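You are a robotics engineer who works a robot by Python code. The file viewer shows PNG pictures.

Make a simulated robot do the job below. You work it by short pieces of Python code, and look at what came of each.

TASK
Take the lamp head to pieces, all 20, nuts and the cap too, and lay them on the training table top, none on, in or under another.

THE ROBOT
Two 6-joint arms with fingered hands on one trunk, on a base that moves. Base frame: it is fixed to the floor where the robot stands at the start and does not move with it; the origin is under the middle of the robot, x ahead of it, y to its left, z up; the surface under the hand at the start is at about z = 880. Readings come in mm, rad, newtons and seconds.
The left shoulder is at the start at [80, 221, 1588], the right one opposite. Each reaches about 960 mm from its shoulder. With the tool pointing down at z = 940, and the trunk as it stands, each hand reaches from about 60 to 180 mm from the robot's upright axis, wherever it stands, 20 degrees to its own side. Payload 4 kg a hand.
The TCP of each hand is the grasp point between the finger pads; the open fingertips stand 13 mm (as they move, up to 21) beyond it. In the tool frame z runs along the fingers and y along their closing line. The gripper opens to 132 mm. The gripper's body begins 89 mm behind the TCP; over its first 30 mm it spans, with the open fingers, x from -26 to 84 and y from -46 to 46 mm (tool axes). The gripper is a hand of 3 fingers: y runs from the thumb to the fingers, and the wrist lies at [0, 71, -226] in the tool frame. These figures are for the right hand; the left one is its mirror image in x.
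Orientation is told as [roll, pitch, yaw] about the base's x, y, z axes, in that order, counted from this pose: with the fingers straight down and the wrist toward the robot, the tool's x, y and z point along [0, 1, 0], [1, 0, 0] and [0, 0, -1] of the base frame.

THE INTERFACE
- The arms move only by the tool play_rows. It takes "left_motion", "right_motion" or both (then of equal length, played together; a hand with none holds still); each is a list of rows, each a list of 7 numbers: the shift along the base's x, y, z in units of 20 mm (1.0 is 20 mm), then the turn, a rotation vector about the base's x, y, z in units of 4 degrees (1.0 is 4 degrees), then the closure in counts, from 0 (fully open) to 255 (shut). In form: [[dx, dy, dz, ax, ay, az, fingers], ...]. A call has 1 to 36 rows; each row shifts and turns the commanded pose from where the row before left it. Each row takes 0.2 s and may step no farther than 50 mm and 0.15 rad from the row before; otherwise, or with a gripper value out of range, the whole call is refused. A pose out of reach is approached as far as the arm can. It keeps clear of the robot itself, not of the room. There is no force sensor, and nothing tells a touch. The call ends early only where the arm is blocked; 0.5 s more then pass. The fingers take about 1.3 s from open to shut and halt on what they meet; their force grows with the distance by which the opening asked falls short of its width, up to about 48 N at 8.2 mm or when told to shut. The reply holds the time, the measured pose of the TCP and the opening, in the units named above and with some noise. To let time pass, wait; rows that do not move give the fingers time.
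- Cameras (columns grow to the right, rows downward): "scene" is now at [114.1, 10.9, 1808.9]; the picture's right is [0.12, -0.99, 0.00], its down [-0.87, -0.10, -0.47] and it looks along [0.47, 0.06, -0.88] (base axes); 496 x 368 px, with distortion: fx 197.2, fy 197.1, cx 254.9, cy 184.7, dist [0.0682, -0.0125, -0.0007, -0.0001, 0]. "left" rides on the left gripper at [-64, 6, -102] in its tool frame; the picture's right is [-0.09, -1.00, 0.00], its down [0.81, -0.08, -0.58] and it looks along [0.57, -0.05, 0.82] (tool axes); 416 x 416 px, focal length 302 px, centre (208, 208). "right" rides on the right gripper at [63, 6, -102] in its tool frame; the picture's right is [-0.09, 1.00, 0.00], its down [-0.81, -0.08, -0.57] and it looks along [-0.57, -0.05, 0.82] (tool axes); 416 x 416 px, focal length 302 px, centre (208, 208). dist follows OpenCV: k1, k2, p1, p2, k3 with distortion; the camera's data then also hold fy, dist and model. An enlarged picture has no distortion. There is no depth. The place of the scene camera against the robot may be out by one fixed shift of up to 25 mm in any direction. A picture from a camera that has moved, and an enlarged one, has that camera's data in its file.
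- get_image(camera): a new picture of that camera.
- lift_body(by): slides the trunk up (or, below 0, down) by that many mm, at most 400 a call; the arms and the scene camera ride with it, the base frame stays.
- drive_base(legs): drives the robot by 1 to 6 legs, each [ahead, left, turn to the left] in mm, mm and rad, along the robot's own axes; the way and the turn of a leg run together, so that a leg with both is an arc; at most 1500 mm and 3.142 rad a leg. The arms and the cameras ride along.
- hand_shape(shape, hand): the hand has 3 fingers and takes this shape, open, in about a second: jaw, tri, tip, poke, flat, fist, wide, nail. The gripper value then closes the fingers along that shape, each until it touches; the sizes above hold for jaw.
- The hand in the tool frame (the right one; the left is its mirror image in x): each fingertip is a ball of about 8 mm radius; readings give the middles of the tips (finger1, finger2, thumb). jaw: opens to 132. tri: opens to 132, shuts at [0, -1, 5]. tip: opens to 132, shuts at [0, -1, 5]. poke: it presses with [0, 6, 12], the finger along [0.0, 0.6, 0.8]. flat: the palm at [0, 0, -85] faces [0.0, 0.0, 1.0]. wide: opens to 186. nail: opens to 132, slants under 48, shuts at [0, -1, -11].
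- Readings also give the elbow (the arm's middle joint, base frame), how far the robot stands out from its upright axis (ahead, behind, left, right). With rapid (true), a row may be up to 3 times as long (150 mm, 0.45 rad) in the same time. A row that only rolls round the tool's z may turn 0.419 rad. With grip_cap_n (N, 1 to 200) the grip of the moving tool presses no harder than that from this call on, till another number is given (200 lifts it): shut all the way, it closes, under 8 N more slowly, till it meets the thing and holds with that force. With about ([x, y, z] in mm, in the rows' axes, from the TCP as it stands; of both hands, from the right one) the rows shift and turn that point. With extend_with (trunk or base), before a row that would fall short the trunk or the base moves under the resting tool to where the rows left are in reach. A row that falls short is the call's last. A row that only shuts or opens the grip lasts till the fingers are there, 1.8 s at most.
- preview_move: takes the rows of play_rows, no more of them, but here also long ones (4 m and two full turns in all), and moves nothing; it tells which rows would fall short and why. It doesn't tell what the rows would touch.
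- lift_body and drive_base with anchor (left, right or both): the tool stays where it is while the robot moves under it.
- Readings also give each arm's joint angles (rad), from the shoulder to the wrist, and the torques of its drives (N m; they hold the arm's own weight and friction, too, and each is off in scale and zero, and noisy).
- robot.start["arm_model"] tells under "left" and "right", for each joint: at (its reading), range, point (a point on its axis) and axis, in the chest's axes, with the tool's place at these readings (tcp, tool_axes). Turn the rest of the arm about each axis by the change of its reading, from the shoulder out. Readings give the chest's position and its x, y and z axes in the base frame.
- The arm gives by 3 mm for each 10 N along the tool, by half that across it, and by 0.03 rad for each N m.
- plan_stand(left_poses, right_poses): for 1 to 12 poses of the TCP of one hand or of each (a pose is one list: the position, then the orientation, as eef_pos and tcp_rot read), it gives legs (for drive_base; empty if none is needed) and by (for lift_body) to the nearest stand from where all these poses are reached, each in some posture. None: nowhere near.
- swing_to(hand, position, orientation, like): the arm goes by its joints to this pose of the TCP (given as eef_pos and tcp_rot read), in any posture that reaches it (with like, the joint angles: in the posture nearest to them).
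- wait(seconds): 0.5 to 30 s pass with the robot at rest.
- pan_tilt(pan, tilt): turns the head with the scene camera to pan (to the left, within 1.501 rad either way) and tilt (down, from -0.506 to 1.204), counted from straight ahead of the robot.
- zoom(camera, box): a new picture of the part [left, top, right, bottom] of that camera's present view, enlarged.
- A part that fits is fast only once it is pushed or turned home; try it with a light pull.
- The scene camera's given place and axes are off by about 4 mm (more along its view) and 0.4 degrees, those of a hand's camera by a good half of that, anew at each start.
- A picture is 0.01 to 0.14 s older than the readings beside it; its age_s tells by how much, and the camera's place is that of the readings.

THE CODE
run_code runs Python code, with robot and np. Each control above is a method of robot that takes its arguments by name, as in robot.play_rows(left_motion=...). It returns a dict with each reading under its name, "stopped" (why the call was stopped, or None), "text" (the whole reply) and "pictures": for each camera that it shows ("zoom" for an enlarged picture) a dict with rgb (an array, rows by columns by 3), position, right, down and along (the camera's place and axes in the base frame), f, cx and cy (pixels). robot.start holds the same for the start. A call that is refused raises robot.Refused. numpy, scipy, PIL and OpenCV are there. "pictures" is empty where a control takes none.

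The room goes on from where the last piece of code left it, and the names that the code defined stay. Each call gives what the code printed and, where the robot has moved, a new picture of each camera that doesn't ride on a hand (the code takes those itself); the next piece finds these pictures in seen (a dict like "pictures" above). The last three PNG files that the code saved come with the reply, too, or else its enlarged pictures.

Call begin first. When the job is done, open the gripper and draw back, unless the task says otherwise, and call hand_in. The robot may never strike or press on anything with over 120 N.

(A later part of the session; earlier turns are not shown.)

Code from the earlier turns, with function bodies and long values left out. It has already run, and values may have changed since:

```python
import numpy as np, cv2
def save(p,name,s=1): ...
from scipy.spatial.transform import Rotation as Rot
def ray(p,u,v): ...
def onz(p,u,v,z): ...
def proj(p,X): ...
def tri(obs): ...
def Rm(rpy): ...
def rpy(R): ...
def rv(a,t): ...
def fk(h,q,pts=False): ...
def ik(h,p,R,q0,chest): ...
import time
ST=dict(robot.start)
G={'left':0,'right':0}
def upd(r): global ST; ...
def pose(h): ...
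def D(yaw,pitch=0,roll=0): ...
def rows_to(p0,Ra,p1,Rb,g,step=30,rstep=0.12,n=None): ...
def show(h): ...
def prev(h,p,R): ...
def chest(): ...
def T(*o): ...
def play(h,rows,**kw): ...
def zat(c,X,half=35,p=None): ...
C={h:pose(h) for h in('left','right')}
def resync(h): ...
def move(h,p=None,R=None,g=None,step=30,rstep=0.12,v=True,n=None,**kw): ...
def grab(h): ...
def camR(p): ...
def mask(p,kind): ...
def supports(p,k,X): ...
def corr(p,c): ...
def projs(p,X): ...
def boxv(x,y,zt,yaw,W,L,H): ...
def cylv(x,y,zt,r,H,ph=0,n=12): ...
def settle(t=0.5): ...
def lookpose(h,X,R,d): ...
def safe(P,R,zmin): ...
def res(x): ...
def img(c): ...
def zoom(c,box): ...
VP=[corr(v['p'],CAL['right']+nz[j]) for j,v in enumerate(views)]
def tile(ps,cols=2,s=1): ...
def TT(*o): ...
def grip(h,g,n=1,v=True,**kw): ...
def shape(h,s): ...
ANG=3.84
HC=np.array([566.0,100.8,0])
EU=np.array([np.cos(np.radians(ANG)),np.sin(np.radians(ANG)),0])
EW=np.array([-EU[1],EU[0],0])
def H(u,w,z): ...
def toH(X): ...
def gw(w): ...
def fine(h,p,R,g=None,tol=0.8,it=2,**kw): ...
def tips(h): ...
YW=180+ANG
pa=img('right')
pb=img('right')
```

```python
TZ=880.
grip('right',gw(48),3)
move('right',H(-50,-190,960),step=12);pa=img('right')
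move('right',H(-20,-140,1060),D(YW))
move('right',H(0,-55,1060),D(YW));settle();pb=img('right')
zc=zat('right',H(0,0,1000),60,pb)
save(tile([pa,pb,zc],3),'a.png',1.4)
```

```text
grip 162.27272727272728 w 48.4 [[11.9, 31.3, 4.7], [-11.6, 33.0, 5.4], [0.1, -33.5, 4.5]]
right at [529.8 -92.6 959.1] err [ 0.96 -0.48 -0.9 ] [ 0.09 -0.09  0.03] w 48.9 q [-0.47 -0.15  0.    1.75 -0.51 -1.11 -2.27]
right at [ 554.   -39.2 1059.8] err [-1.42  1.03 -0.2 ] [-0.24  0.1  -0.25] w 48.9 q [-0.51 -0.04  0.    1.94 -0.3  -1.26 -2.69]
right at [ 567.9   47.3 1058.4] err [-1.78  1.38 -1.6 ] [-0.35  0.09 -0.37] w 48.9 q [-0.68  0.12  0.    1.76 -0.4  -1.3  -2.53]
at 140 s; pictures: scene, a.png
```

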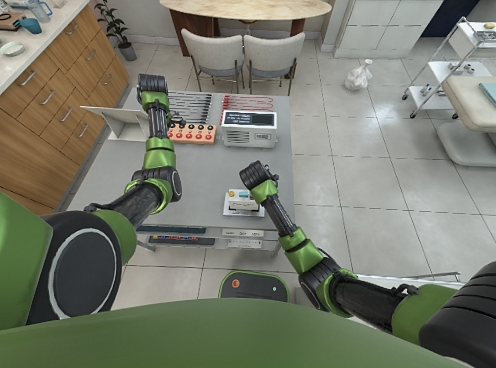

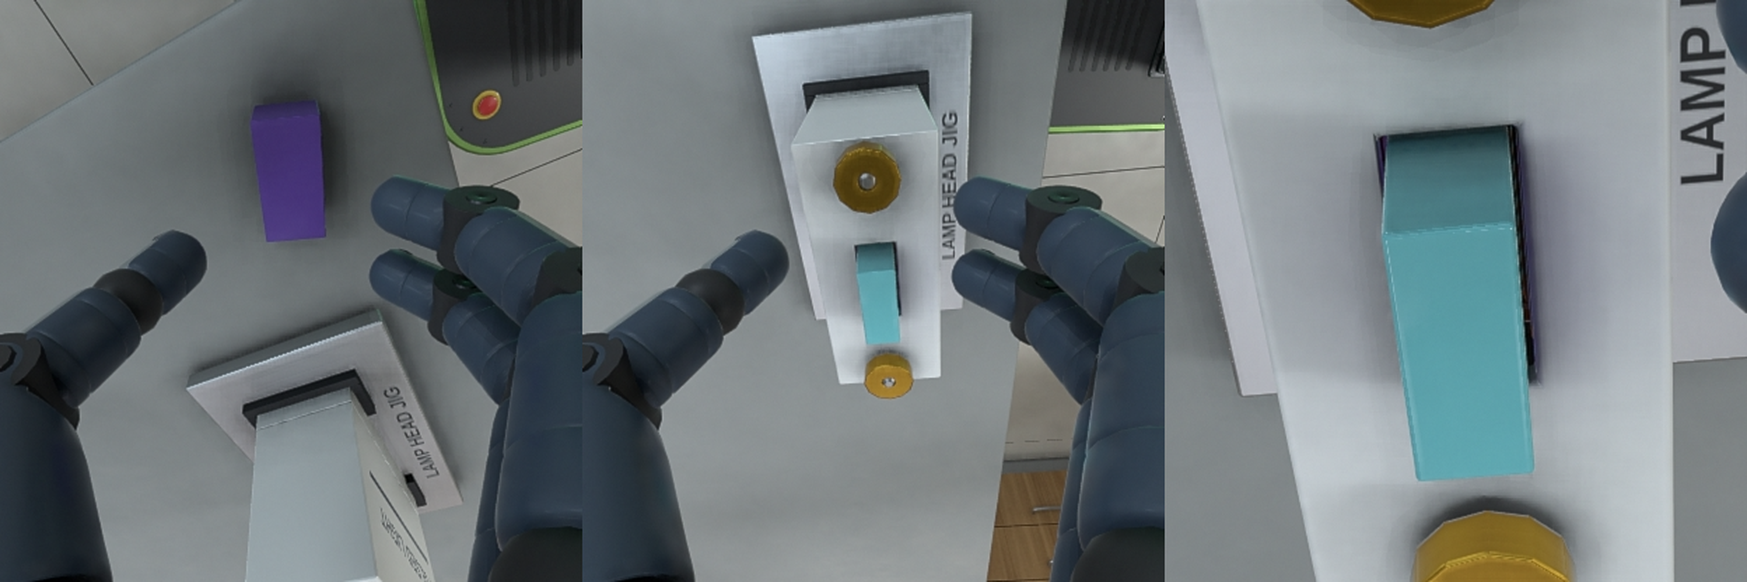

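```python
def path(h,wps,**kw):
    rows=[];p0,Ra=C[h]
    for wp in wps:
        P,R,g=wp[:3];n=wp[3] if len(wp)>3 else None
        rows+=rows_to(p0,Ra,P,R,g,n=n);p0,Ra=np.array(P,float),R
    r=play(h,rows,**kw);C[h]=(p0,Ra)
    pm,Rr=pose(h);e=pm-p0;er=np.degrees(Rot.from_matrix(Rr@Ra.T).as_rotvec())
    if r['stopped'] or np.linalg.norm(e)>8 or np.linalg.norm(er)>4: print('*** off target',e,er,r['stopped']);resync(h);return False
    return True
def nutpose(w,z,yaw):
    R=D(yaw);return H(0,w,z)-R@np.array([0,1.3,0]),R
def turn(w,z0,z1,y0,y1,g,dstep=7):
    n=int(np.ceil(abs(y1-y0)/dstep))
    return [(*nutpose(w,z0+(z1-z0)*i/n,y0+(y1-y0)*i/n),g,1) for i in range(1,n+1)]
WN=-55.1
move('right',*nutpose(WN,1035,152),g=gw(36))
fine('right',*nutpose(WN,1025,152))
fine('right',*nutpose(WN,1009.5,152),step=6)
pa=img('right')
grip('right',255,2,grip_cap_n=20);pb=img('right');print([toH(t) for t in tips('right')])
path('right',turn(WN,1009.5,1009.7,152,207,255));pc=img('right');show('right');print(ST['right_joint torques'],ST['right_fingertips'])
save(tile([pa,pb,pc],3),'a.png',1.4)
```

```text
right at [ 570.5   46.8 1034.3] err [-0.34  1.59 -0.7 ] [ 0.12 -0.13  0.01] w 35.2 q [-0.73  0.19  0.    1.59 -0.65 -1.51 -1.97]
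right fine H [   1.52  -56.43 1025.2 ] err [ 0.46 -0.61  0.2 ] [ 0.02 -0.08  0.01] q [-0.72  0.18  0.    1.57 -0.65 -1.49 -1.96]
right fine H [   0.19  -56.84 1009.4 ] err [-0.84 -1.11 -0.1 ] [ 0.02 -0.08  0.01] q [-0.72  0.18  0.    1.53 -0.65 -1.45 -1.94]
grip 255 w 17.5 [[11.9, 15.0, 5.3], [-12.4, 15.3, 5.4], [0.6, -17.1, 2.8]]
[array([ -18.3 ,  -58.91, 1003.87]), array([  -5.78,  -38.08, 1003.8 ]), array([  14.94,  -66.17, 1006.42])]
right [ 571.5   44.9 1008.1] [   0.34   -0.23 -152.81] w 17.5 q [-0.61  0.08  0.    1.66 -0.1  -1.04 -2.99] chest z 1588.3
[2.15, 9.91, 2.86, 8.38, -0.14, 0.74, 0.76] [[11.9, 15.0, 5.3], [-12.4, 15.3, 5.4], [0.3, -16.1, 2.4]]
at 152 s; pictures: scene, a.png
```

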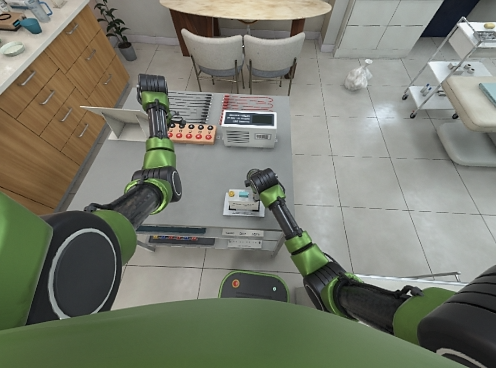

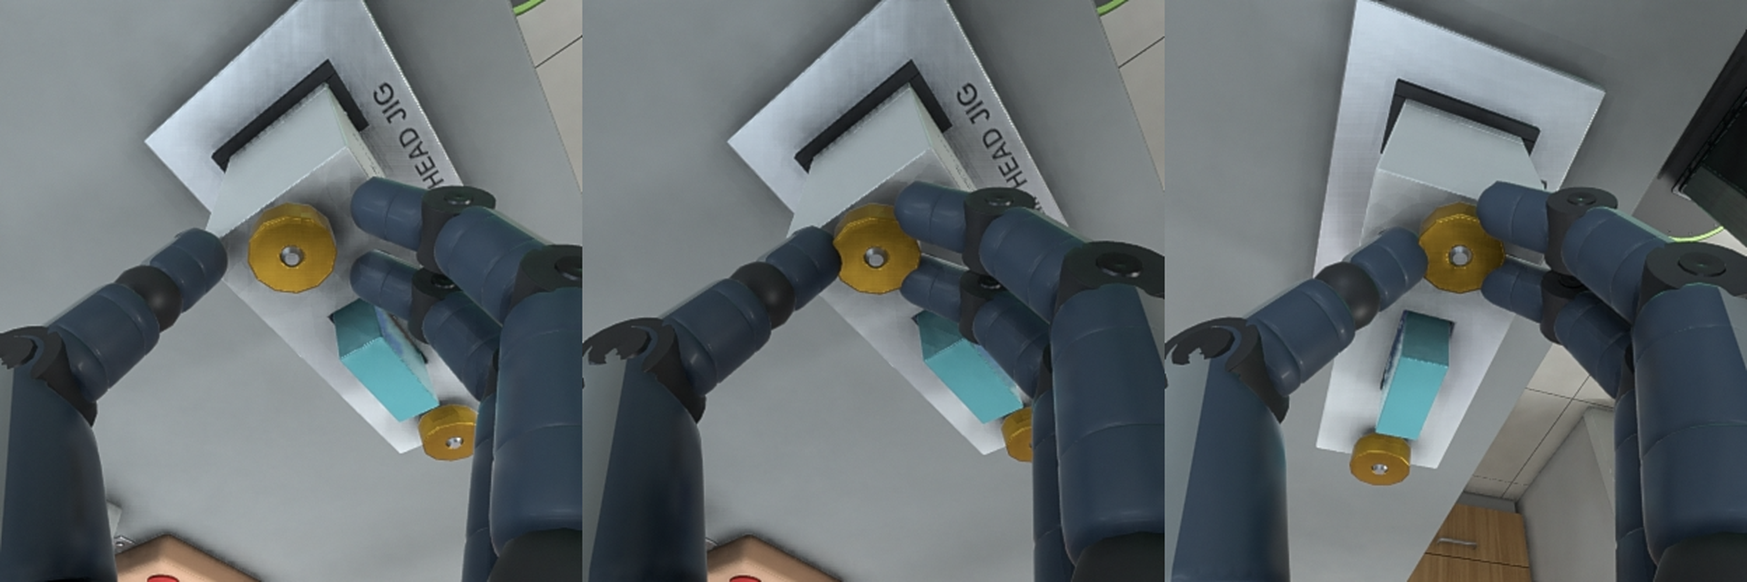

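```python
def nutzoom(): return zoom('right',[163,135,253,225])
zs=[nutzoom()]
def stroke(w,z,ya,yb,ycur,dz=0.3,F=20):
    go=gw(33)
    grip('right',go,2,v=False)
    ok=path('right',turn(w,z,z,ycur,ya,go,dstep=8))
    if not ok: return False
    grip('right',255,2,v=False,grip_cap_n=F);w0=ST['right_width']
    ok=path('right',turn(w,z,z+dz,ya,yb,255))
    print('stroke w',w0,ST['right_width'],'H',toH(pose('right')[0]),np.array(ST['right_fingertips'])[:,2],np.array(ST['right_joint torques'])[[1,3,6]])
    return ok
yc=207;zn=1009.7
for i in range(6):
    if not stroke(WN,zn,148,204,yc):break
    yc=204;zn+=0.2
    if i%2: zs.append(nutzoom())
save(tile(zs,4),'a.png');save(img('right'),'b.png',1.5)
```

```text
stroke w 19.2 20.1 H [   1.32  -55.01 1009.1 ] [3.8 3.8 2.6] [8.91 7.18 0.66]
stroke w 18.1 17.6 H [   1.75  -54.54 1009.9 ] [5.2 4.  3.4] [8.24 7.15 0.64]
stroke w 19.0 18.5 H [   0.95  -54.49 1009.3 ] [4.8 3.9 3.7] [8.37 7.09 0.4 ]
stroke w 18.3 17.8 H [   2.32  -55.08 1009.  ] [5.2 5.1 3.2] [8.59 5.96 0.64]
stroke w 17.8 17.8 H [   1.01  -55.09 1008.3 ] [5.3 5.6 2.4] [9.38 7.81 0.89]
stroke w 30.4 24.8 H [   1.91  -55.15 1007.9 ] [4.1 2.6 1.1] [9.88 8.67 0.78]
at 194 s; pictures: scene, a.png, b.png
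```

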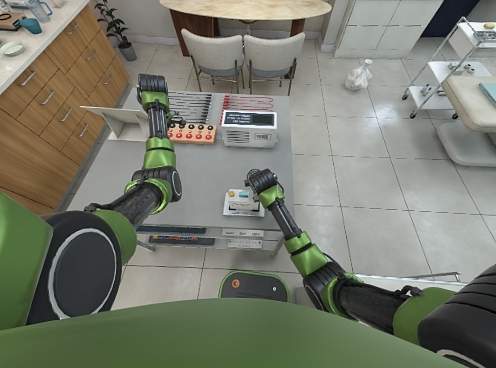

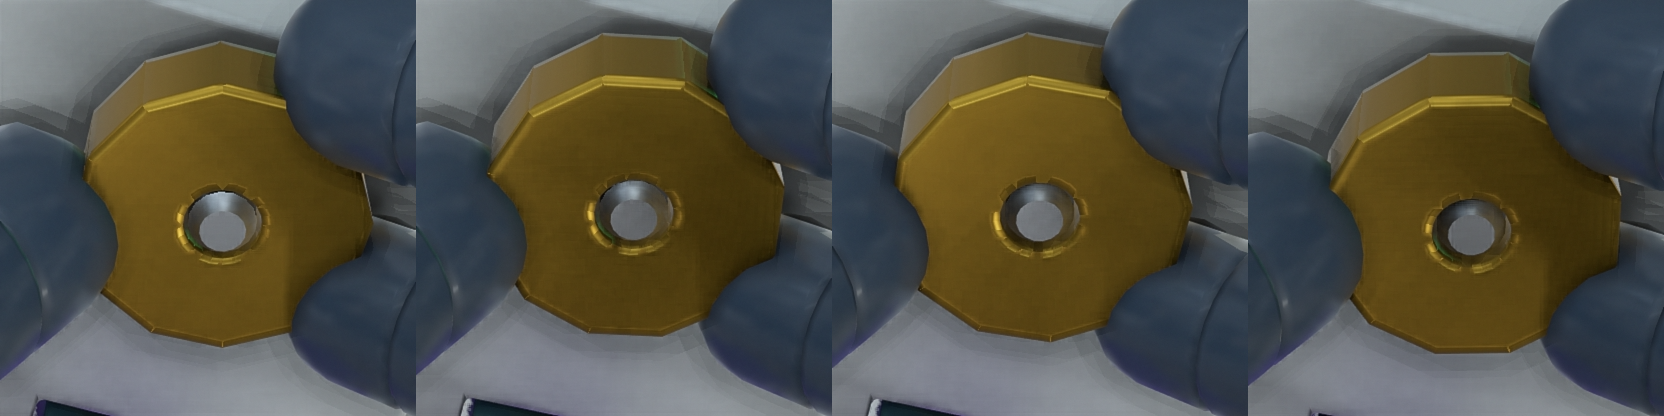

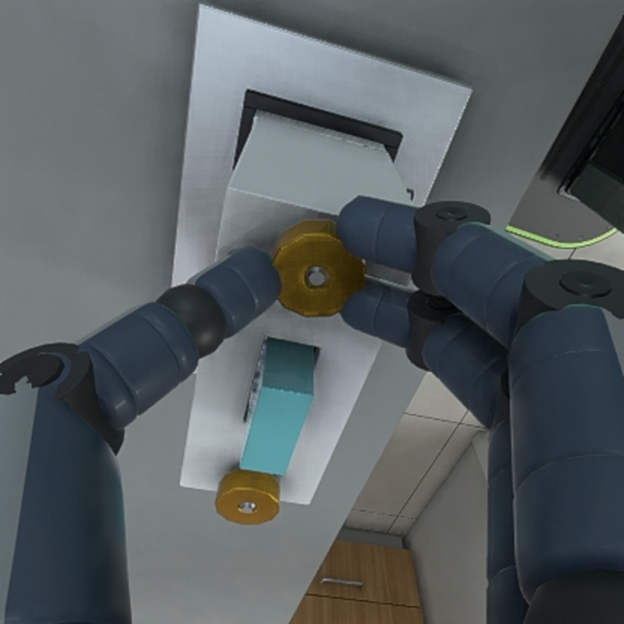

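```python
t=time.time();zs=[]
for i in range(7):
    if not stroke(WN,zn,154,204,yc,dz=1.5,F=12):break
    yc=204;zn+=0.14
    zs.append(nutzoom())
grip('right',gw(33),2);zs.append(nutzoom())
save(tile(zs,4),'a.png');print(time.time()-t)
```

```text
stroke w 16.3 17.8 H [   1.29  -55.51 1009.5 ] [5.6 5.5 2.7] [8.07 7.2  0.66]
stroke w 18.7 17.2 H [   3.32  -55.05 1009.3 ] [5.8 3.4 4. ] [9.56 8.41 0.74]
stroke w 21.9 20.4 H [   1.9   -55.35 1008.9 ] [5.  4.  2.8] [8.35 7.85 0.7 ]
stroke w 21.5 19.4 H [   2.83  -56.42 1009.6 ] [4.4 5.2 3.2] [8.47 7.81 0.67]
stroke w 18.8 17.6 H [   1.4   -56.72 1009.5 ] [3.9 4.4 3.6] [7.99 7.29 0.86]
stroke w 18.4 18.2 H [   2.21  -58.18 1009.7 ] [4.5 4.6 2.2] [8.98 8.45 0.63]
stroke w 17.2 16.8 H [   2.42  -57.99 1009.6 ] [4.8 4.9 5.3] [9.   8.11 0.65]
grip 191.25 w 33.7 [[12.5, 23.7, 4.6], [-12.7, 25.0, 4.8], [-0.4, -25.9, 3.8]]
170.8154468536377
at 244 s; pictures: scene, a.png
```

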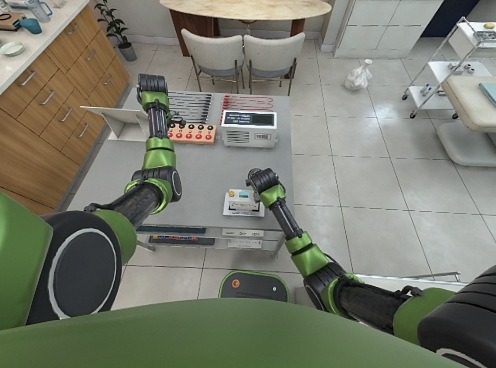

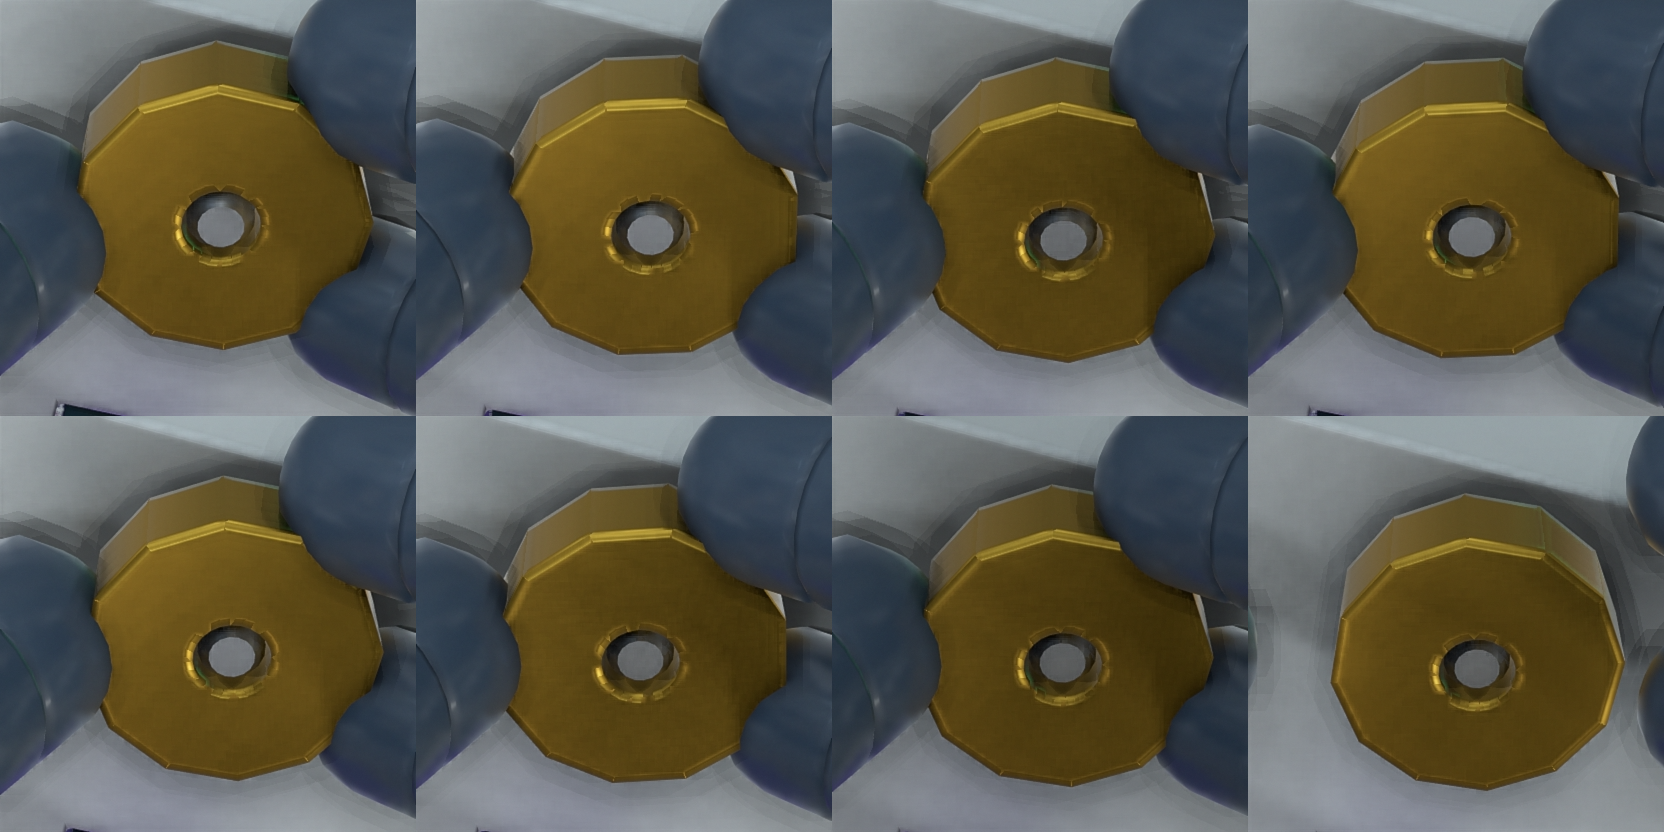

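```python
settle();print(toH(pose('right')[0]),toH(C['right'][0]),np.array(ST['right_joint torques']))
def overlay(p,polys,s=2,col=(255,0,0)):
    im=cv2.resize(p['rgb'],None,fx=s,fy=s,interpolation=cv2.INTER_CUBIC)
    for pl in polys:
        q=(projs(p,np.atleast_2d(pl))*s-0.5)
        if len(q)==1: cv2.drawMarker(im,tuple(int(round(a)) for a in q[0]),col,cv2.MARKER_CROSS,10,1)
        else: cv2.polylines(im,[np.round(q*8).astype(np.int32)],True,col,1,cv2.LINE_AA,3)
    return im
def rect(u,w,z,du,dw): return np.array([H(u+i*du/2,w+j*dw/2,z) for i,j in((-1,-1),(1,-1),(1,1),(-1,1))])
def circ(u,w,z,r): return np.array([H(u+r*np.cos(t),w+r*np.sin(t),z) for t in np.linspace(0,2*np.pi,24,endpoint=False)])
move('right',H(0,-55,1045),D(200),step=10);fine('right',H(0,-30,1050),D(YW));pa=img('right')
fine('right',H(-30,-20,1050),D(140));pb=img('right')
M=[rect(0,0,994.5,57,135),circ(0,-55.1,1010.2,12.6),circ(0,55.1,1008.5,12.6),rect(0,0,1016,15,40),rect(0,0,893.5,118,198)]
save(tile([overlay(pa,M),overlay(pb,M)]),'a.png')
```

```text
[   2.23  -59.38 1011.7 ] [   1.22  -54.65 1013.24] [0.81 8.48 2.7  7.05 0.22 0.5  0.92]
right at [ 571.6   41.8 1043.1] err [ 1.92 -4.12 -1.9 ] [-0.14 -0.11  0.26] w 33.7 q [-0.62  0.08  0.    1.75 -0.19 -1.16 -2.86]
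right fine H [  -0.03  -30.37 1047.8 ] err [-0.01 -0.37 -2.2 ] [ 0.18 -0.16 -0.02] q [-0.72  0.14  0.    1.7  -0.42 -1.27 -2.48]
right fine H [ -29.7   -21.46 1050.7 ] err [ 0.39 -1.44  0.7 ] [ 0.06  0.25 -0.03] q [-0.83  0.23  0.    1.59 -0.71 -1.73 -1.76]
at 254 s; pictures: scene, a.png
```

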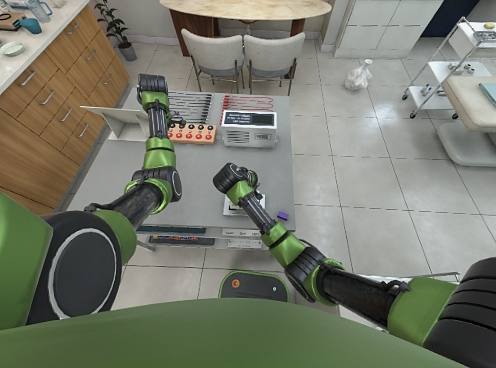

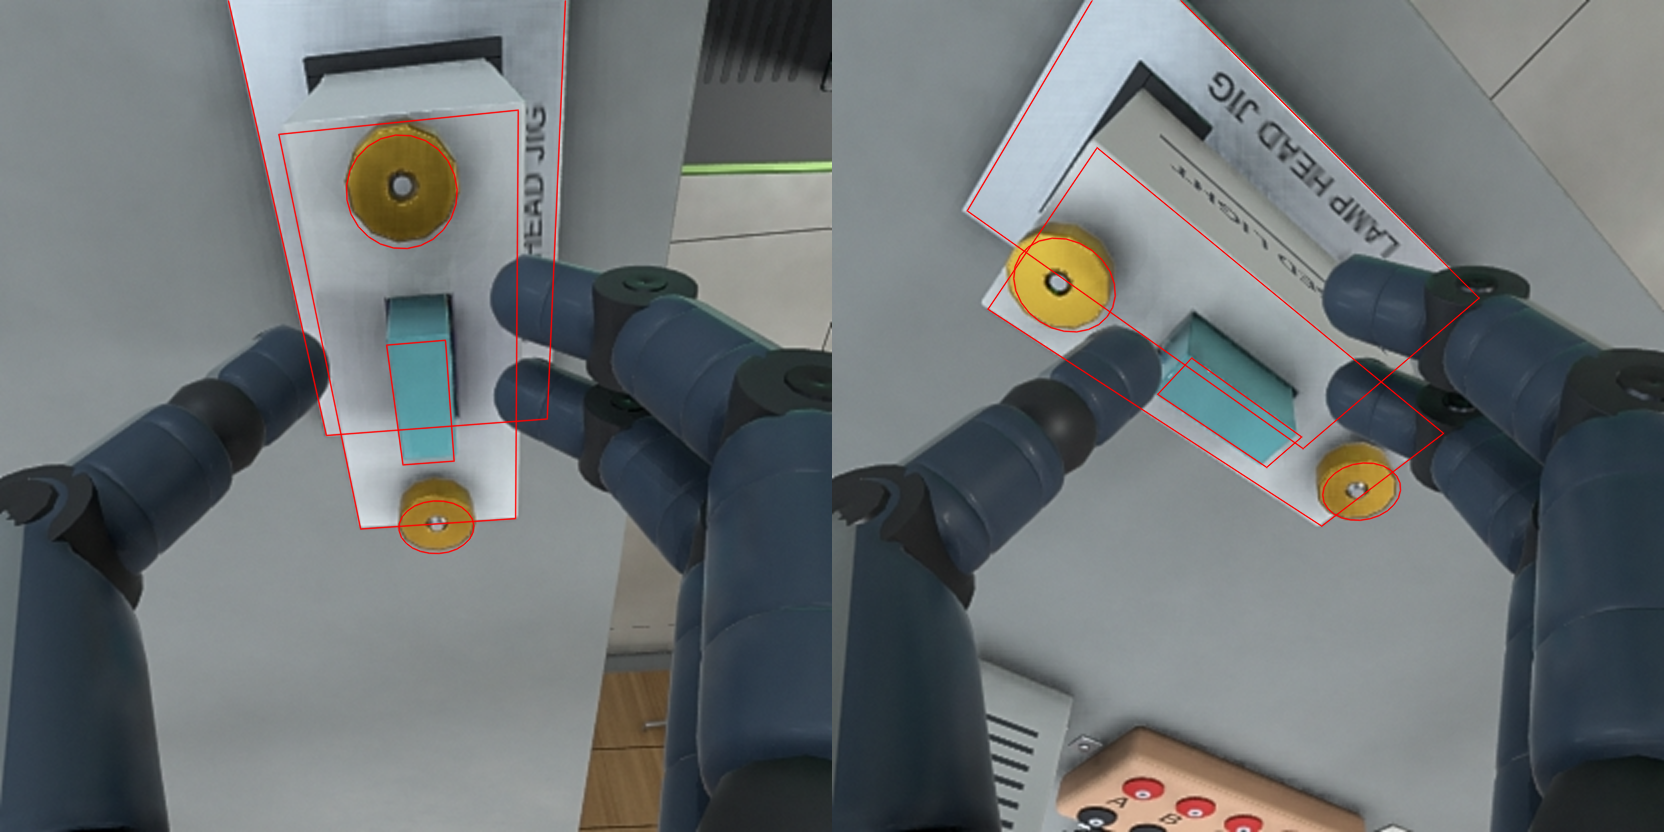

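```python
def gray(p): return cv2.cvtColor(p['rgb'],cv2.COLOR_RGB2GRAY).astype(np.float32)
def sh(a,b):
    t=a[120:170,90:140];r=cv2.matchTemplate(b[100:190,70:160],t,cv2.TM_CCOEFF_NORMED);_,_,_,(x,y)=cv2.minMaxLoc(r)
    dx=(r[y,x-1]-r[y,x+1])/(2*(r[y,x-1]-2*r[y,x]+r[y,x+1]));dy=(r[y-1,x]-r[y+1,x])/(2*(r[y-1,x]-2*r[y,x]+r[y+1,x]))
    return np.array([x+dx-20,y+dy-20])*0.5
g0=gray(img('right'));g=G['right']
for name,rows in [('zero',[[0,0,0,0,0,0,g]]),('updown',[[0,0,.5,0,0,0,g],[0,0,-.5,0,0,0,g]]),('yaw',[[0,0,0,0,0,2,g]]*3+[[0,0,0,0,0,-2,g]]*3)]:
    for i in range(5):
        play('right',rows);e=pose('right')[0]-C['right'][0];p=img('right')
        print(name,e,'img shift mm',sh(g0,gray(p)))
```

```text
zero [ 0.79 -1.04 -1.3 ] img shift mm [ 0.32 -0.28]
zero [ 0.69 -1.04 -1.3 ] img shift mm [ 0.3  -0.36]
zero [ 0.69 -1.04 -1.4 ] img shift mm [ 0.24 -0.36]
zero [ 0.59 -1.14 -1.4 ] img shift mm [ 0.36 -0.18]
zero [ 0.59 -1.04 -1.4 ] img shift mm [ 0.33 -0.18]
updown [ 2.19 -1.24  1.7 ] img shift mm [ 2.01 -0.91]
updown [ 0.19 -0.44 -0.1 ] img shift mm [ 0.14 -0.12]
updown [-1.01 -1.44  1.4 ] img shift mm [ 0.91 -0.99]
updown [ 0.19 -1.04  0.9 ] img shift mm [ 0.92 -0.72]
updown [ 0.09 -1.04  1.3 ] img shift mm [ 0.95 -0.73]
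yaw [ 0.89 -0.74  1.5 ] img shift mm [ 1.24 -1.09]
yaw [ 1.59 -0.94 -0.4 ] img shift mm [ 0.75 -1.56]
yaw [-0.01 -2.34  0.8 ] img shift mm [ 1.52 -0.34]
yaw [ 1.69 -1.04  2.  ] img shift mm [ 1.66 -1.05]
yaw [ 1.49 -0.04  1.7 ] img shift mm [ 0.87 -1.22]
at 269 s; pictures: scene
```

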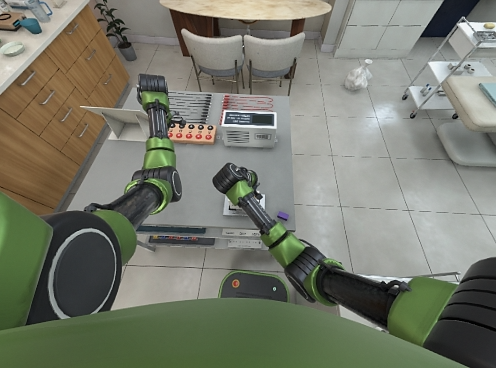

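```python
def sync(h,k=0.5):
    pm,Rr=pose(h);P,R=C[h];er=Rot.from_matrix(Rr@R.T).as_rotvec()
    C[h]=(P+k*(pm-P),Rot.from_rotvec(k*er).as_matrix()@R)
def fine(h,p,R,g=None,tol=1.2,it=2,v=True,**kw):
    p=np.array(p,float)
    move(h,p,R,g,v=False,**kw)
    for i in range(it+1):
        settle();pm,Rr=pose(h);e=pm-p;er=Rot.from_matrix(Rr@R.T).as_rotvec()
        good=np.linalg.norm(e)<tol and np.linalg.norm(er)<0.008
        sync(h,0.25 if np.linalg.norm(e)<2 else 0.6)
        if good or i==it: break
        move(h,p,R,g,v=False)
    if v: print(h,'fine H',toH(pm),'err',e,np.degrees(er),'q',np.array(ST[h+'_joint angles']))
move('right',H(0,0,1045),D(YW),g=gw(34))
fine('right',H(0,0,1011.5),D(YW),step=8);pa=img('right')
grip('right',255,2,grip_cap_n=6);pb=img('right');print(ST['right_joint torques'])
move('right',H(0,0,1016),step=2);print(ST['right_joint torques'],ST['right_fingertips']);pc=img('right')
save(tile([pa,pb,pc],3),'a.png',1.4)
```

```text
right at [ 568.2  101.1 1046.2] err [2.2 0.3 1.2] [ 0.18 -0.16 -0.25] w 33.9 q [-0.77  0.2   0.    1.61 -0.46 -1.27 -2.42]
right fine H [  -0.63   -0.46 1010.7 ] err [-0.6 -0.5 -0.8] [ 0.07 -0.17  0.2 ] q [-0.77  0.18  0.    1.53 -0.47 -1.18 -2.38]
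grip 255 w 12.1 [[12.0, 14.6, 4.5], [-12.3, 14.4, 4.7], [0.3, -14.3, 4.0]]
[0.69, 10.66, 2.49, 6.6, -0.01, 0.53, 1.02]
right at [ 565.3  100.5 1015.9] err [-0.7 -0.3 -0.1] [ 0.05 -0.13  0.27] w 12.1 q [-0.77  0.19  0.    1.54 -0.46 -1.19 -2.39]
[1.48, 10.85, 2.83, 7.3, -0.03, 0.43, 0.89] [[12.0, 14.6, 4.5], [-12.6, 14.3, 6.0], [0.3, -14.3, 4.0]]
at 277 s; pictures: scene, a.png
```

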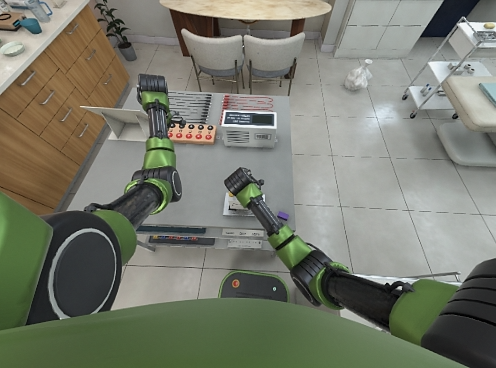

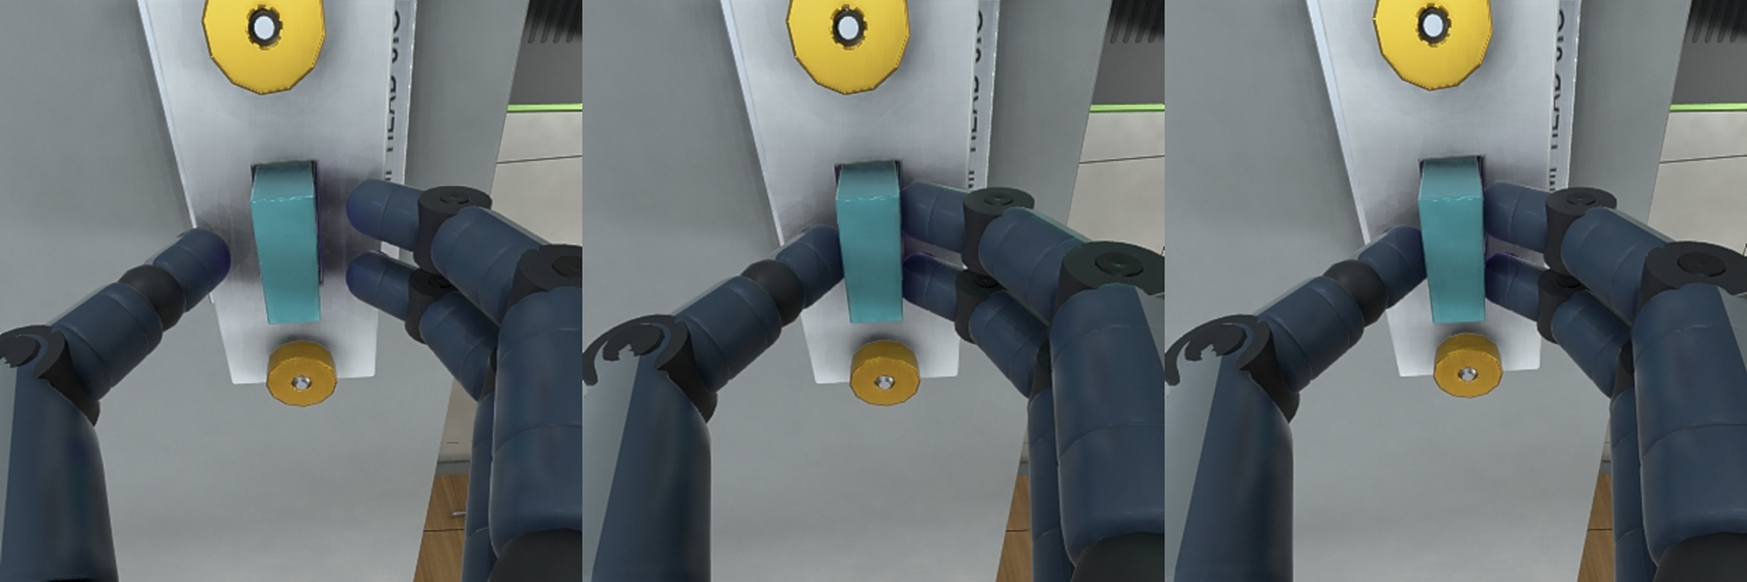

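```python
ps=[]
for z in (1021,1027,1035,1045):
    move('right',H(0,0,z),step=3,v=False);print(z,toH(pose('right')[0]),np.array(ST['right_joint torques'])[[1,3]],np.array(ST['right_fingertips'])[:,2]);ps.append(img('right'))
    if ST['right_joint torques'][1]>13: break
save(tile(ps,4),'a.png',1.1)
```

```text
1021 [  -0.8    -0.05 1020.5 ] [11.26  7.38] [4.5 6.  4. ]
1027 [   0.66   -0.55 1025.2 ] [11.3   7.62] [4.5 6.1 4. ]
1035 [   0.28   -0.32 1033.9 ] [11.28  7.69] [4.5 5.6 4. ]
1045 [  -0.37   -0.98 1044.9 ] [10.93  7.52] [4.5 5.6 4. ]
at 281 s; pictures: scene, a.png
```

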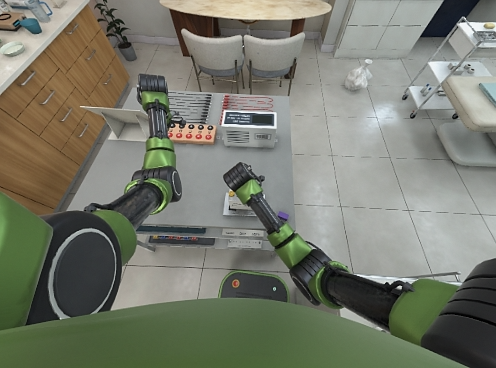

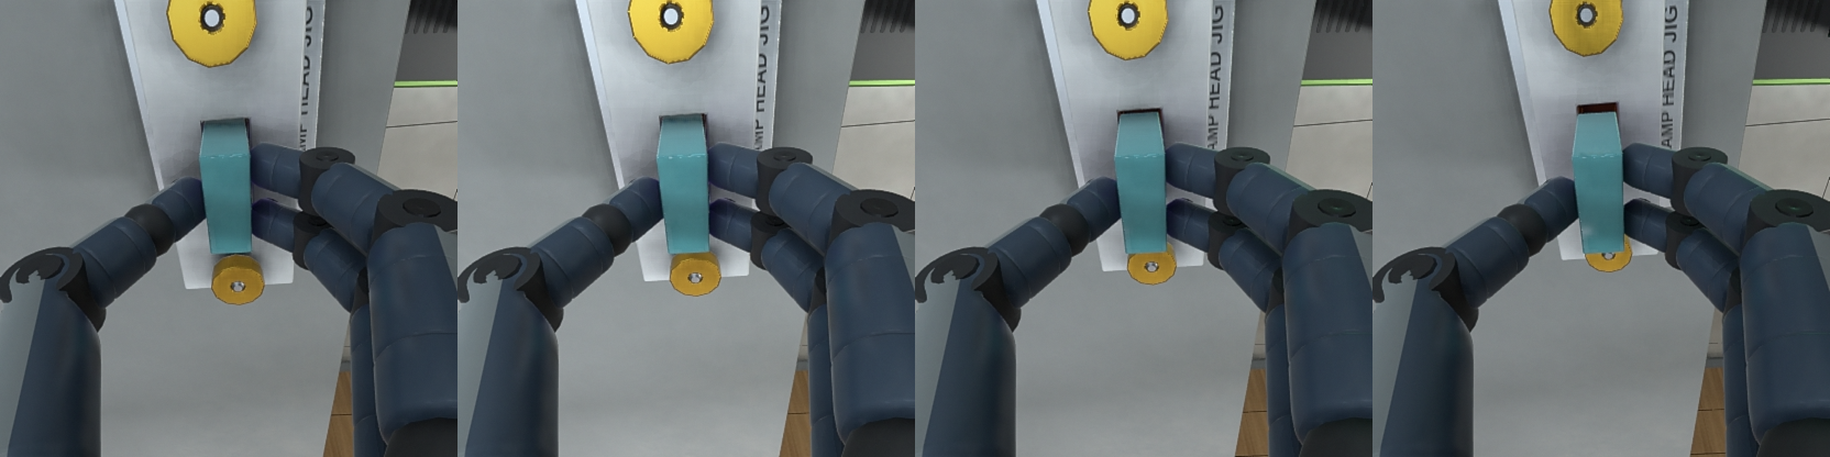

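```python
move('right',H(0,0,1080),step=8);settle();p=img('right')
def onplane(p,u,v,n,X0):
    o,d=ray(p,u,v);return o+d*((np.array(X0)-o)@n)/(d@n)
z=zoom('right',[150,80,260,250]);save(z,'a.png',2);print(z['rgb'].shape)
P,R=pose('right')
def toolbox(h,x0,x1,y0,y1,z0,z1):
    P,R=pose(h);f=lambda pts:P+np.array(pts)@R.T
    return [f([[x0,y0,zz],[x1,y0,zz],[x1,y1,zz],[x0,y1,zz]]) for zz in(z0,z1)]
save(overlay(z,toolbox('right',-20,20,-7.5,7.5,-5,35)),'a.png')
sc=zat('scene',H(0,0,1050),25,dict(img('scene')));save(sc,'b.png',1.5)
```

```text
right at [ 565.   101.  1080.4] err [-1.   0.2  0.4] [ 0.05 -0.13  0.15] w 12.1 q [-0.77  0.21  0.    1.7  -0.44 -1.35 -2.47]
(416, 416, 3)
at 283 s; pictures: scene, a.png, b.png
```

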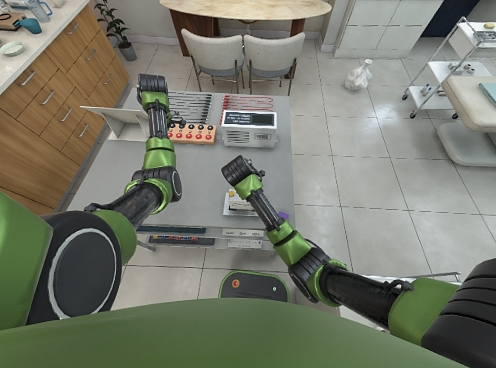

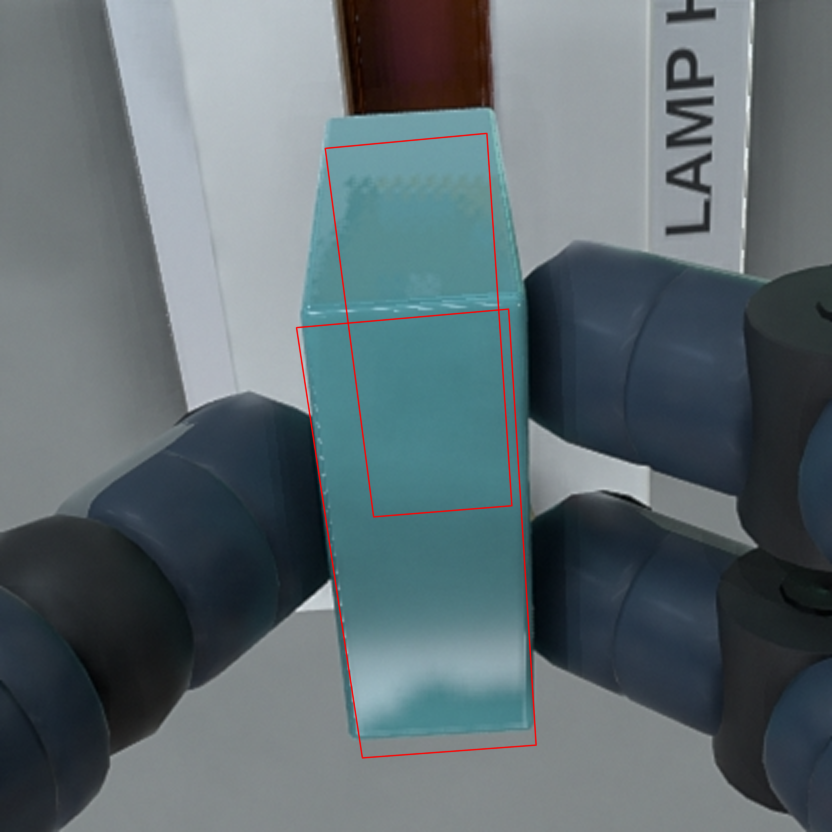

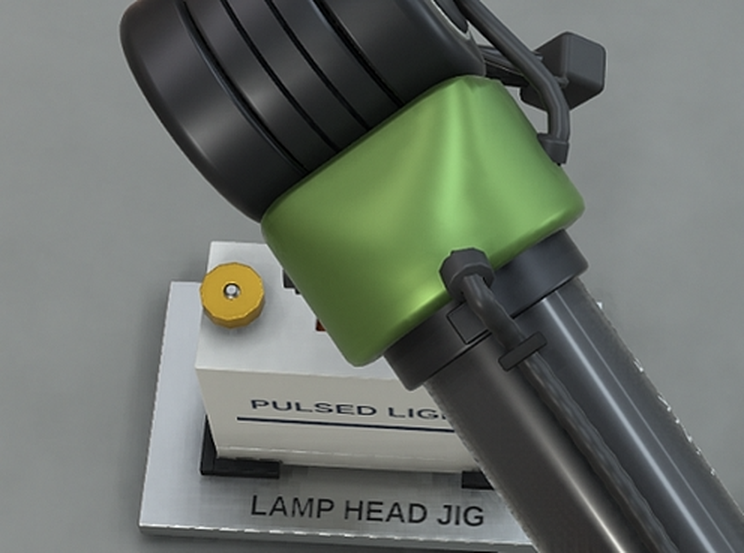

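```python
def obsR(h,az,tilt):
    yaw=az-90 if h=='left' else az+90
    a=np.radians(az);ax=np.array([np.sin(a),-np.cos(a),0])
    return Rot.from_rotvec(ax*np.radians(tilt)).as_matrix()@D(yaw)
def iks(h,P,R,ch=None):
    sols=[];s=1 if h=='left' else -1
    for q4,q5,q6 in [(0,-1.3,0),(0,-1,2.3),(0,-1,-2.3),(2.2,1,0),(-2.2,1,0)]:
        q,e=ik(h,np.array(P,float),R,[0.3*s,0.3,0,1.5,q4,q5,q6],chest() if ch is None else ch)
        if e<0.002 and not any(np.abs(q-t).max()<0.05 for t in sols): sols.append(q)
    return sols
for az in (-30,-45,-60,-86):
    R=obsR('left',az,30);P=lookpose('left',H(0,0,980),R,360)
    print(az,toH(P),R[:,2],*iks('left',P,R))
```

```text
-30 [-189.2   112.41 1076.22] [ 0.43 -0.25 -0.87] [-0.36 -0.88  0.    2.41 -0.72 -1.04 -1.32] [-0.36 -0.88  0.    2.41  2.42  1.04  1.82]
-45 [-153.67  157.55 1076.22] [ 0.35 -0.35 -0.87] [ 0.49 -0.74  0.    2.37  0.24 -0.82 -2.74]
-60 [-107.65  191.95 1076.22] [ 0.25 -0.43 -0.87] [ 0.66 -0.48  0.    2.25 -2.6   1.12 -0.02]
-86 [ -12.61  219.71 1076.22] [ 0.03 -0.5  -0.87] [ 0.61 -0.05  0.    1.9   0.73 -1.41  2.84] [ 0.61 -0.05  0.    1.9  -2.41  1.41 -0.3 ]
at 283 s; pictures: none, as the robot has not moved
```

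```python
def swing(h,P,R,like=None):
    kw={} if like is None else dict(like=list(map(float,like)))
    r=upd(robot.swing_to(hand=h,position=list(map(float,P)),orientation=list(map(float,rpy(R))),**kw))
    if r['stopped']: print('swing stopped',r['stopped']);resync(h)
    else: C[h]=(np.array(P,float),R)
    show(h)
RO=obsR('left',-80,32);PO=lookpose('left',H(0,0,985),RO,380);print(toH(PO),iks('left',PO,RO))
Pm=H(0,380,1130);sols=iks('left',Pm,RO);print(sols)
q=[s for s in sols if s[5]>0][0]
swing('left',Pm,RO,q)
move('left',PO,RO);settle()
def up(p): 
    q=dict(p);q['rgb']=np.ascontiguousarray(p['rgb'][::-1,::-1]);q['right']=-p['right'];q['down']=-p['down'];q['cx']=p['rgb'].shape[1]-p['cx'];q['cy']=p['rgb'].shape[0]-p['cy'];return q
pl=img('left');zl=zat('left',H(0,0,1050),50,pl)
save(tile([overlay(up(pl),M[:3]),overlay(up(zl),toolbox('right',-20,20,-7.5,7.5,-5,35))]),'a.png')
```

```text
[ -38.82  238.54 1081.36] [array([ 0.71, -0.11,  0.  ,  1.96,  0.75, -1.42,  2.87]), array([ 0.71, -0.11,  0.  ,  1.96, -2.39,  1.42, -0.28])]
[array([ 0.91,  0.24,  0.  ,  1.69,  0.82, -1.61,  2.79]), array([ 0.91,  0.24,  0.  ,  1.69, -2.32,  1.61, -0.35])]
left [ 541.5  480.3 1128.9] [  31.86    0.06 -169.94] w 131.8 q [ 0.92  0.24  0.    1.71 -2.32  1.62 -0.35] chest z 1589.1
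left at [ 512.4  333.3 1082. ] err [ 1.11 -2.91  0.64] [ 0.15 -0.03  0.06] w 131.8 q [ 0.71 -0.12  0.    1.99 -2.39  1.43 -0.27]
at 291 s; pictures: scene, a.png
```

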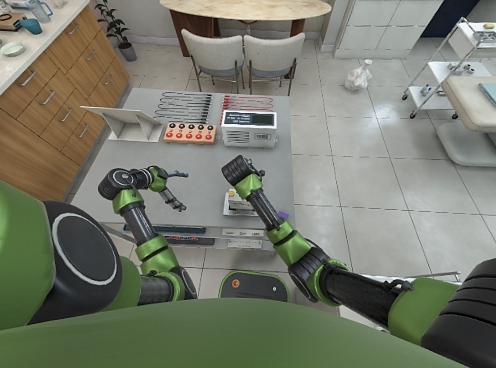

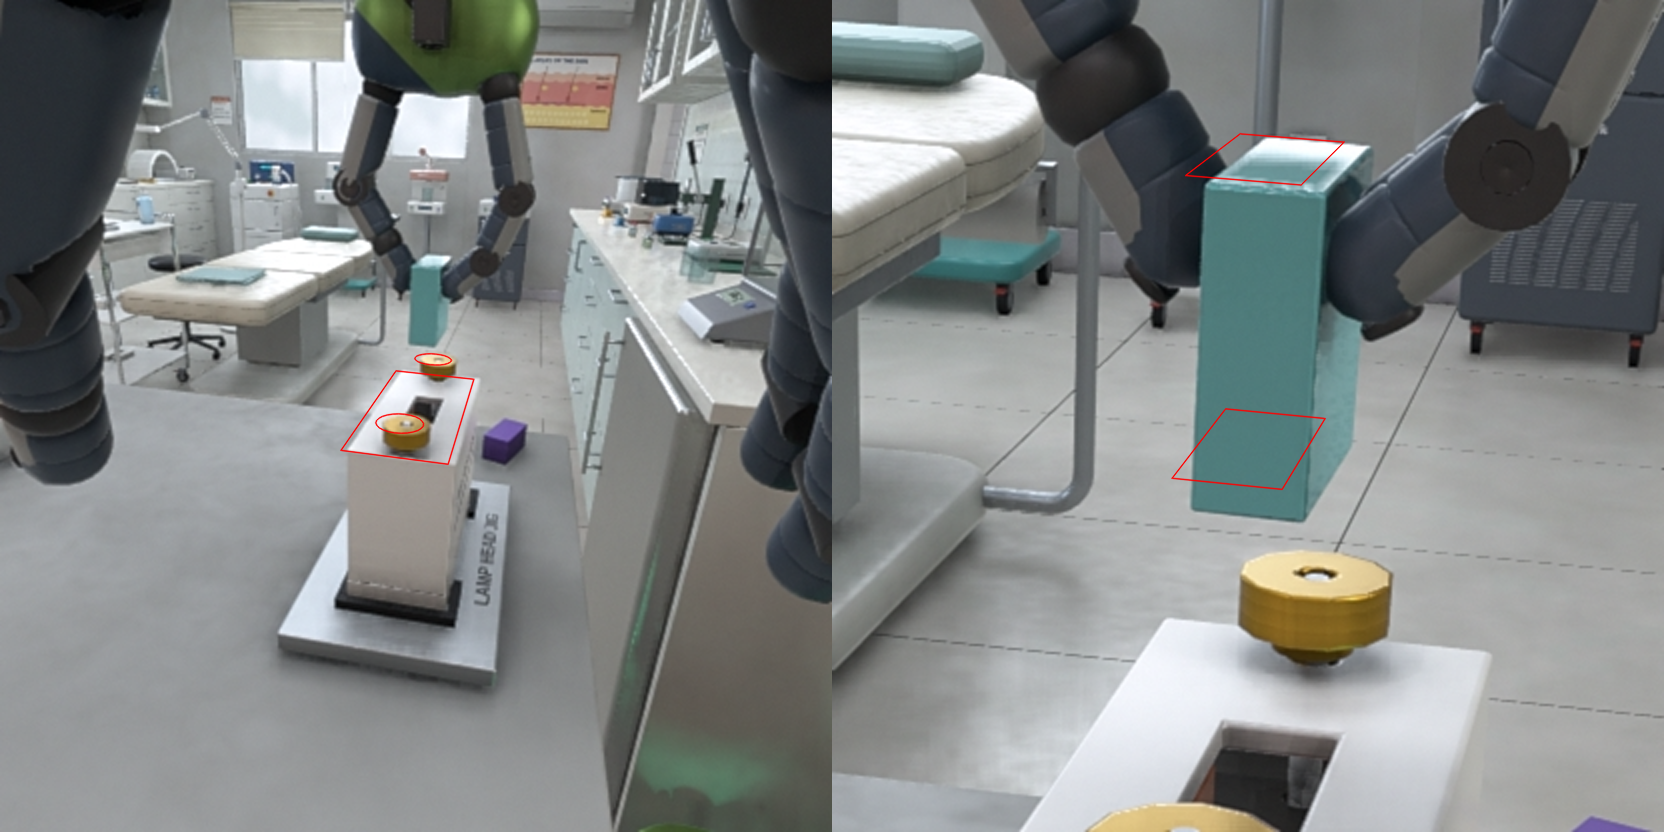

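```python
def lower(h,u,w,R,z0,z1,dz=1.2,roi=None,thr=2.0):
    # step down till the arm is held up or the held part shifts in the picture
    fine(h,H(u,w,z0),R,v=False,step=15)
    t0=ST[h+'_joint torques'][1];g0=gray(img(h)) if roi else None
    out=[]
    for z in np.arange(z0-dz,z1-0.01,-dz):
        move(h,H(u,w,z),v=False);e=pose(h)[0][2]-z;dt=ST[h+'_joint torques'][1]-t0;d=0
        if roi:
            g1=gray(img(h));a=g0[roi[1]:roi[3],roi[0]:roi[2]];b=g1[roi[1]:roi[3],roi[0]:roi[2]];d=float(np.abs((a-a.mean())-(b-b.mean())).mean())
        out.append((round(z,1),round(e,1),round(dt,1),round(d,1)))
        if e>2.5 or dt<-2.0: break
    print(out)
move('right',H(15,-190,1080),D(YW-20),v=False)
lower('right',15,-190,D(YW-20),923,917,roi=(185,135,230,230))
pa=img('right');pl=img('left');zl=zat('left',H(15,-190,900),35,pl)
save(tile([pa,up(zl)]),'a.png',1.5)
```

```text
[(np.float64(921.8), np.float64(0.4), 0.4, 1.0), (np.float64(920.6), np.float64(-0.3), 0.2, 1.4), (np.float64(919.4), np.float64(1.0), 0.2, 1.4), (np.float64(918.2), np.float64(-1.0), -0.5, 5.4), (np.float64(917.0), np.float64(0.1), -1.6, 5.4)]
at 303 s; pictures: scene, a.png
```

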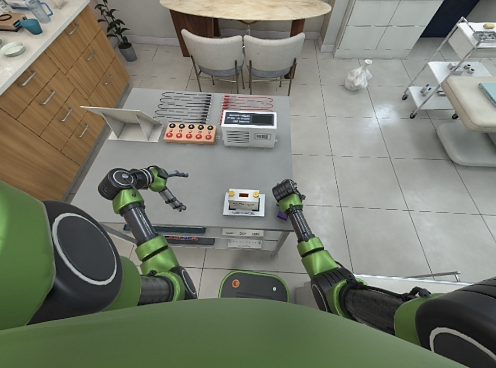

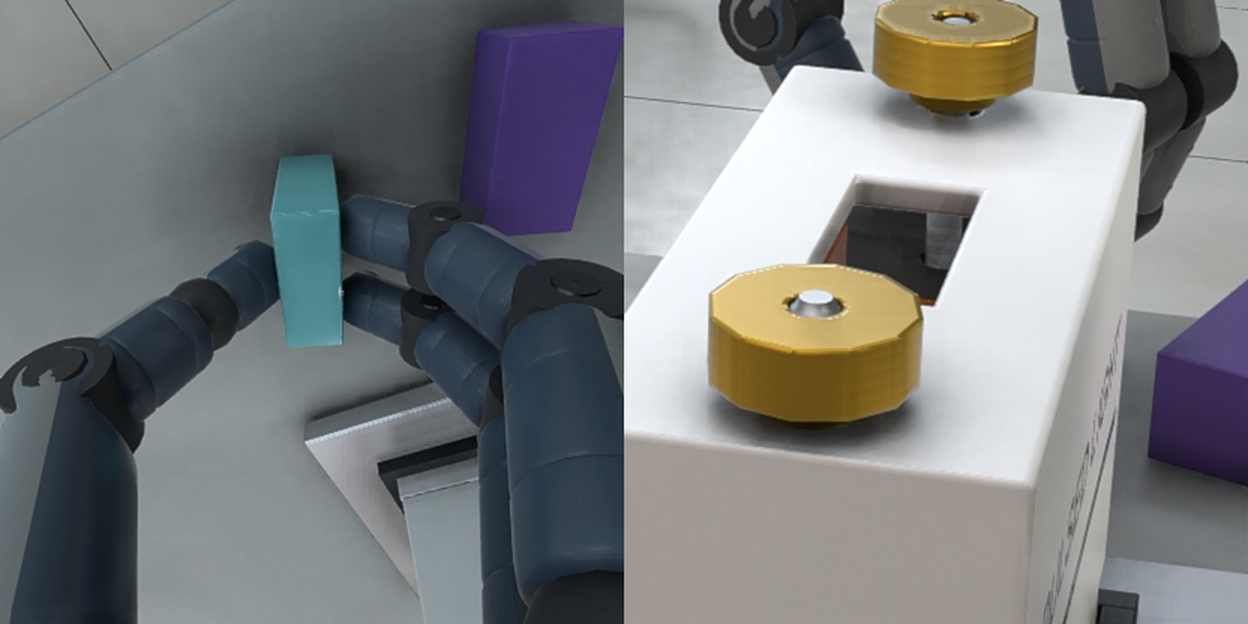

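```python
grip('right',gw(32),3);sync('right')
move('right',H(15,-190,960),step=10,v=False);pa=img('right')
move('right',H(15,-190,1050),v=False)
save(pa,'a.png',1.5)
def yawrange(P,ch):
    q=np.array([-0.7,0.2,0,1.5,-0.45,-1.2,-2.4]);out=[]
    for dirn in (5,-5):
        q,e=ik('right',P,D(180),[-0.7,0.2,0,1.5,-0.45,-1.2,-2.4],ch);y=180
        while -200<y<400:
            q2,e=ik('right',P,D(y+dirn),q,ch)
            if e>0.001 or abs(q2[5])>1.985 or abs(q2[6])>2.96 or q2[3]<0.25: break
            q=q2;y+=dirn
        out.append(y)
    return out[::-1]
for w in (-55,55):
    for d in ([0,0,0],[-40,0,0],[-80,0,0],[0,-60,0]):
        print(w,d,yawrange(H(0,w,1014),chest()+d))
```

```text
grip 193.1818181818182 w 31.6 [[11.7, 24.2, 5.4], [-12.0, 23.9, 5.2], [0.4, -24.6, 3.7]]
-55 [0, 0, 0] [100, 205]
-55 [-40, 0, 0] [90, 200]
-55 [-80, 0, 0] [65, 200]
-55 [0, -60, 0] [95, 210]
55 [0, 0, 0] [90, 215]
55 [-40, 0, 0] [85, 210]
55 [-80, 0, 0] [115, 210]
55 [0, -60, 0] [110, 220]
at 307 s; pictures: scene, a.png
```

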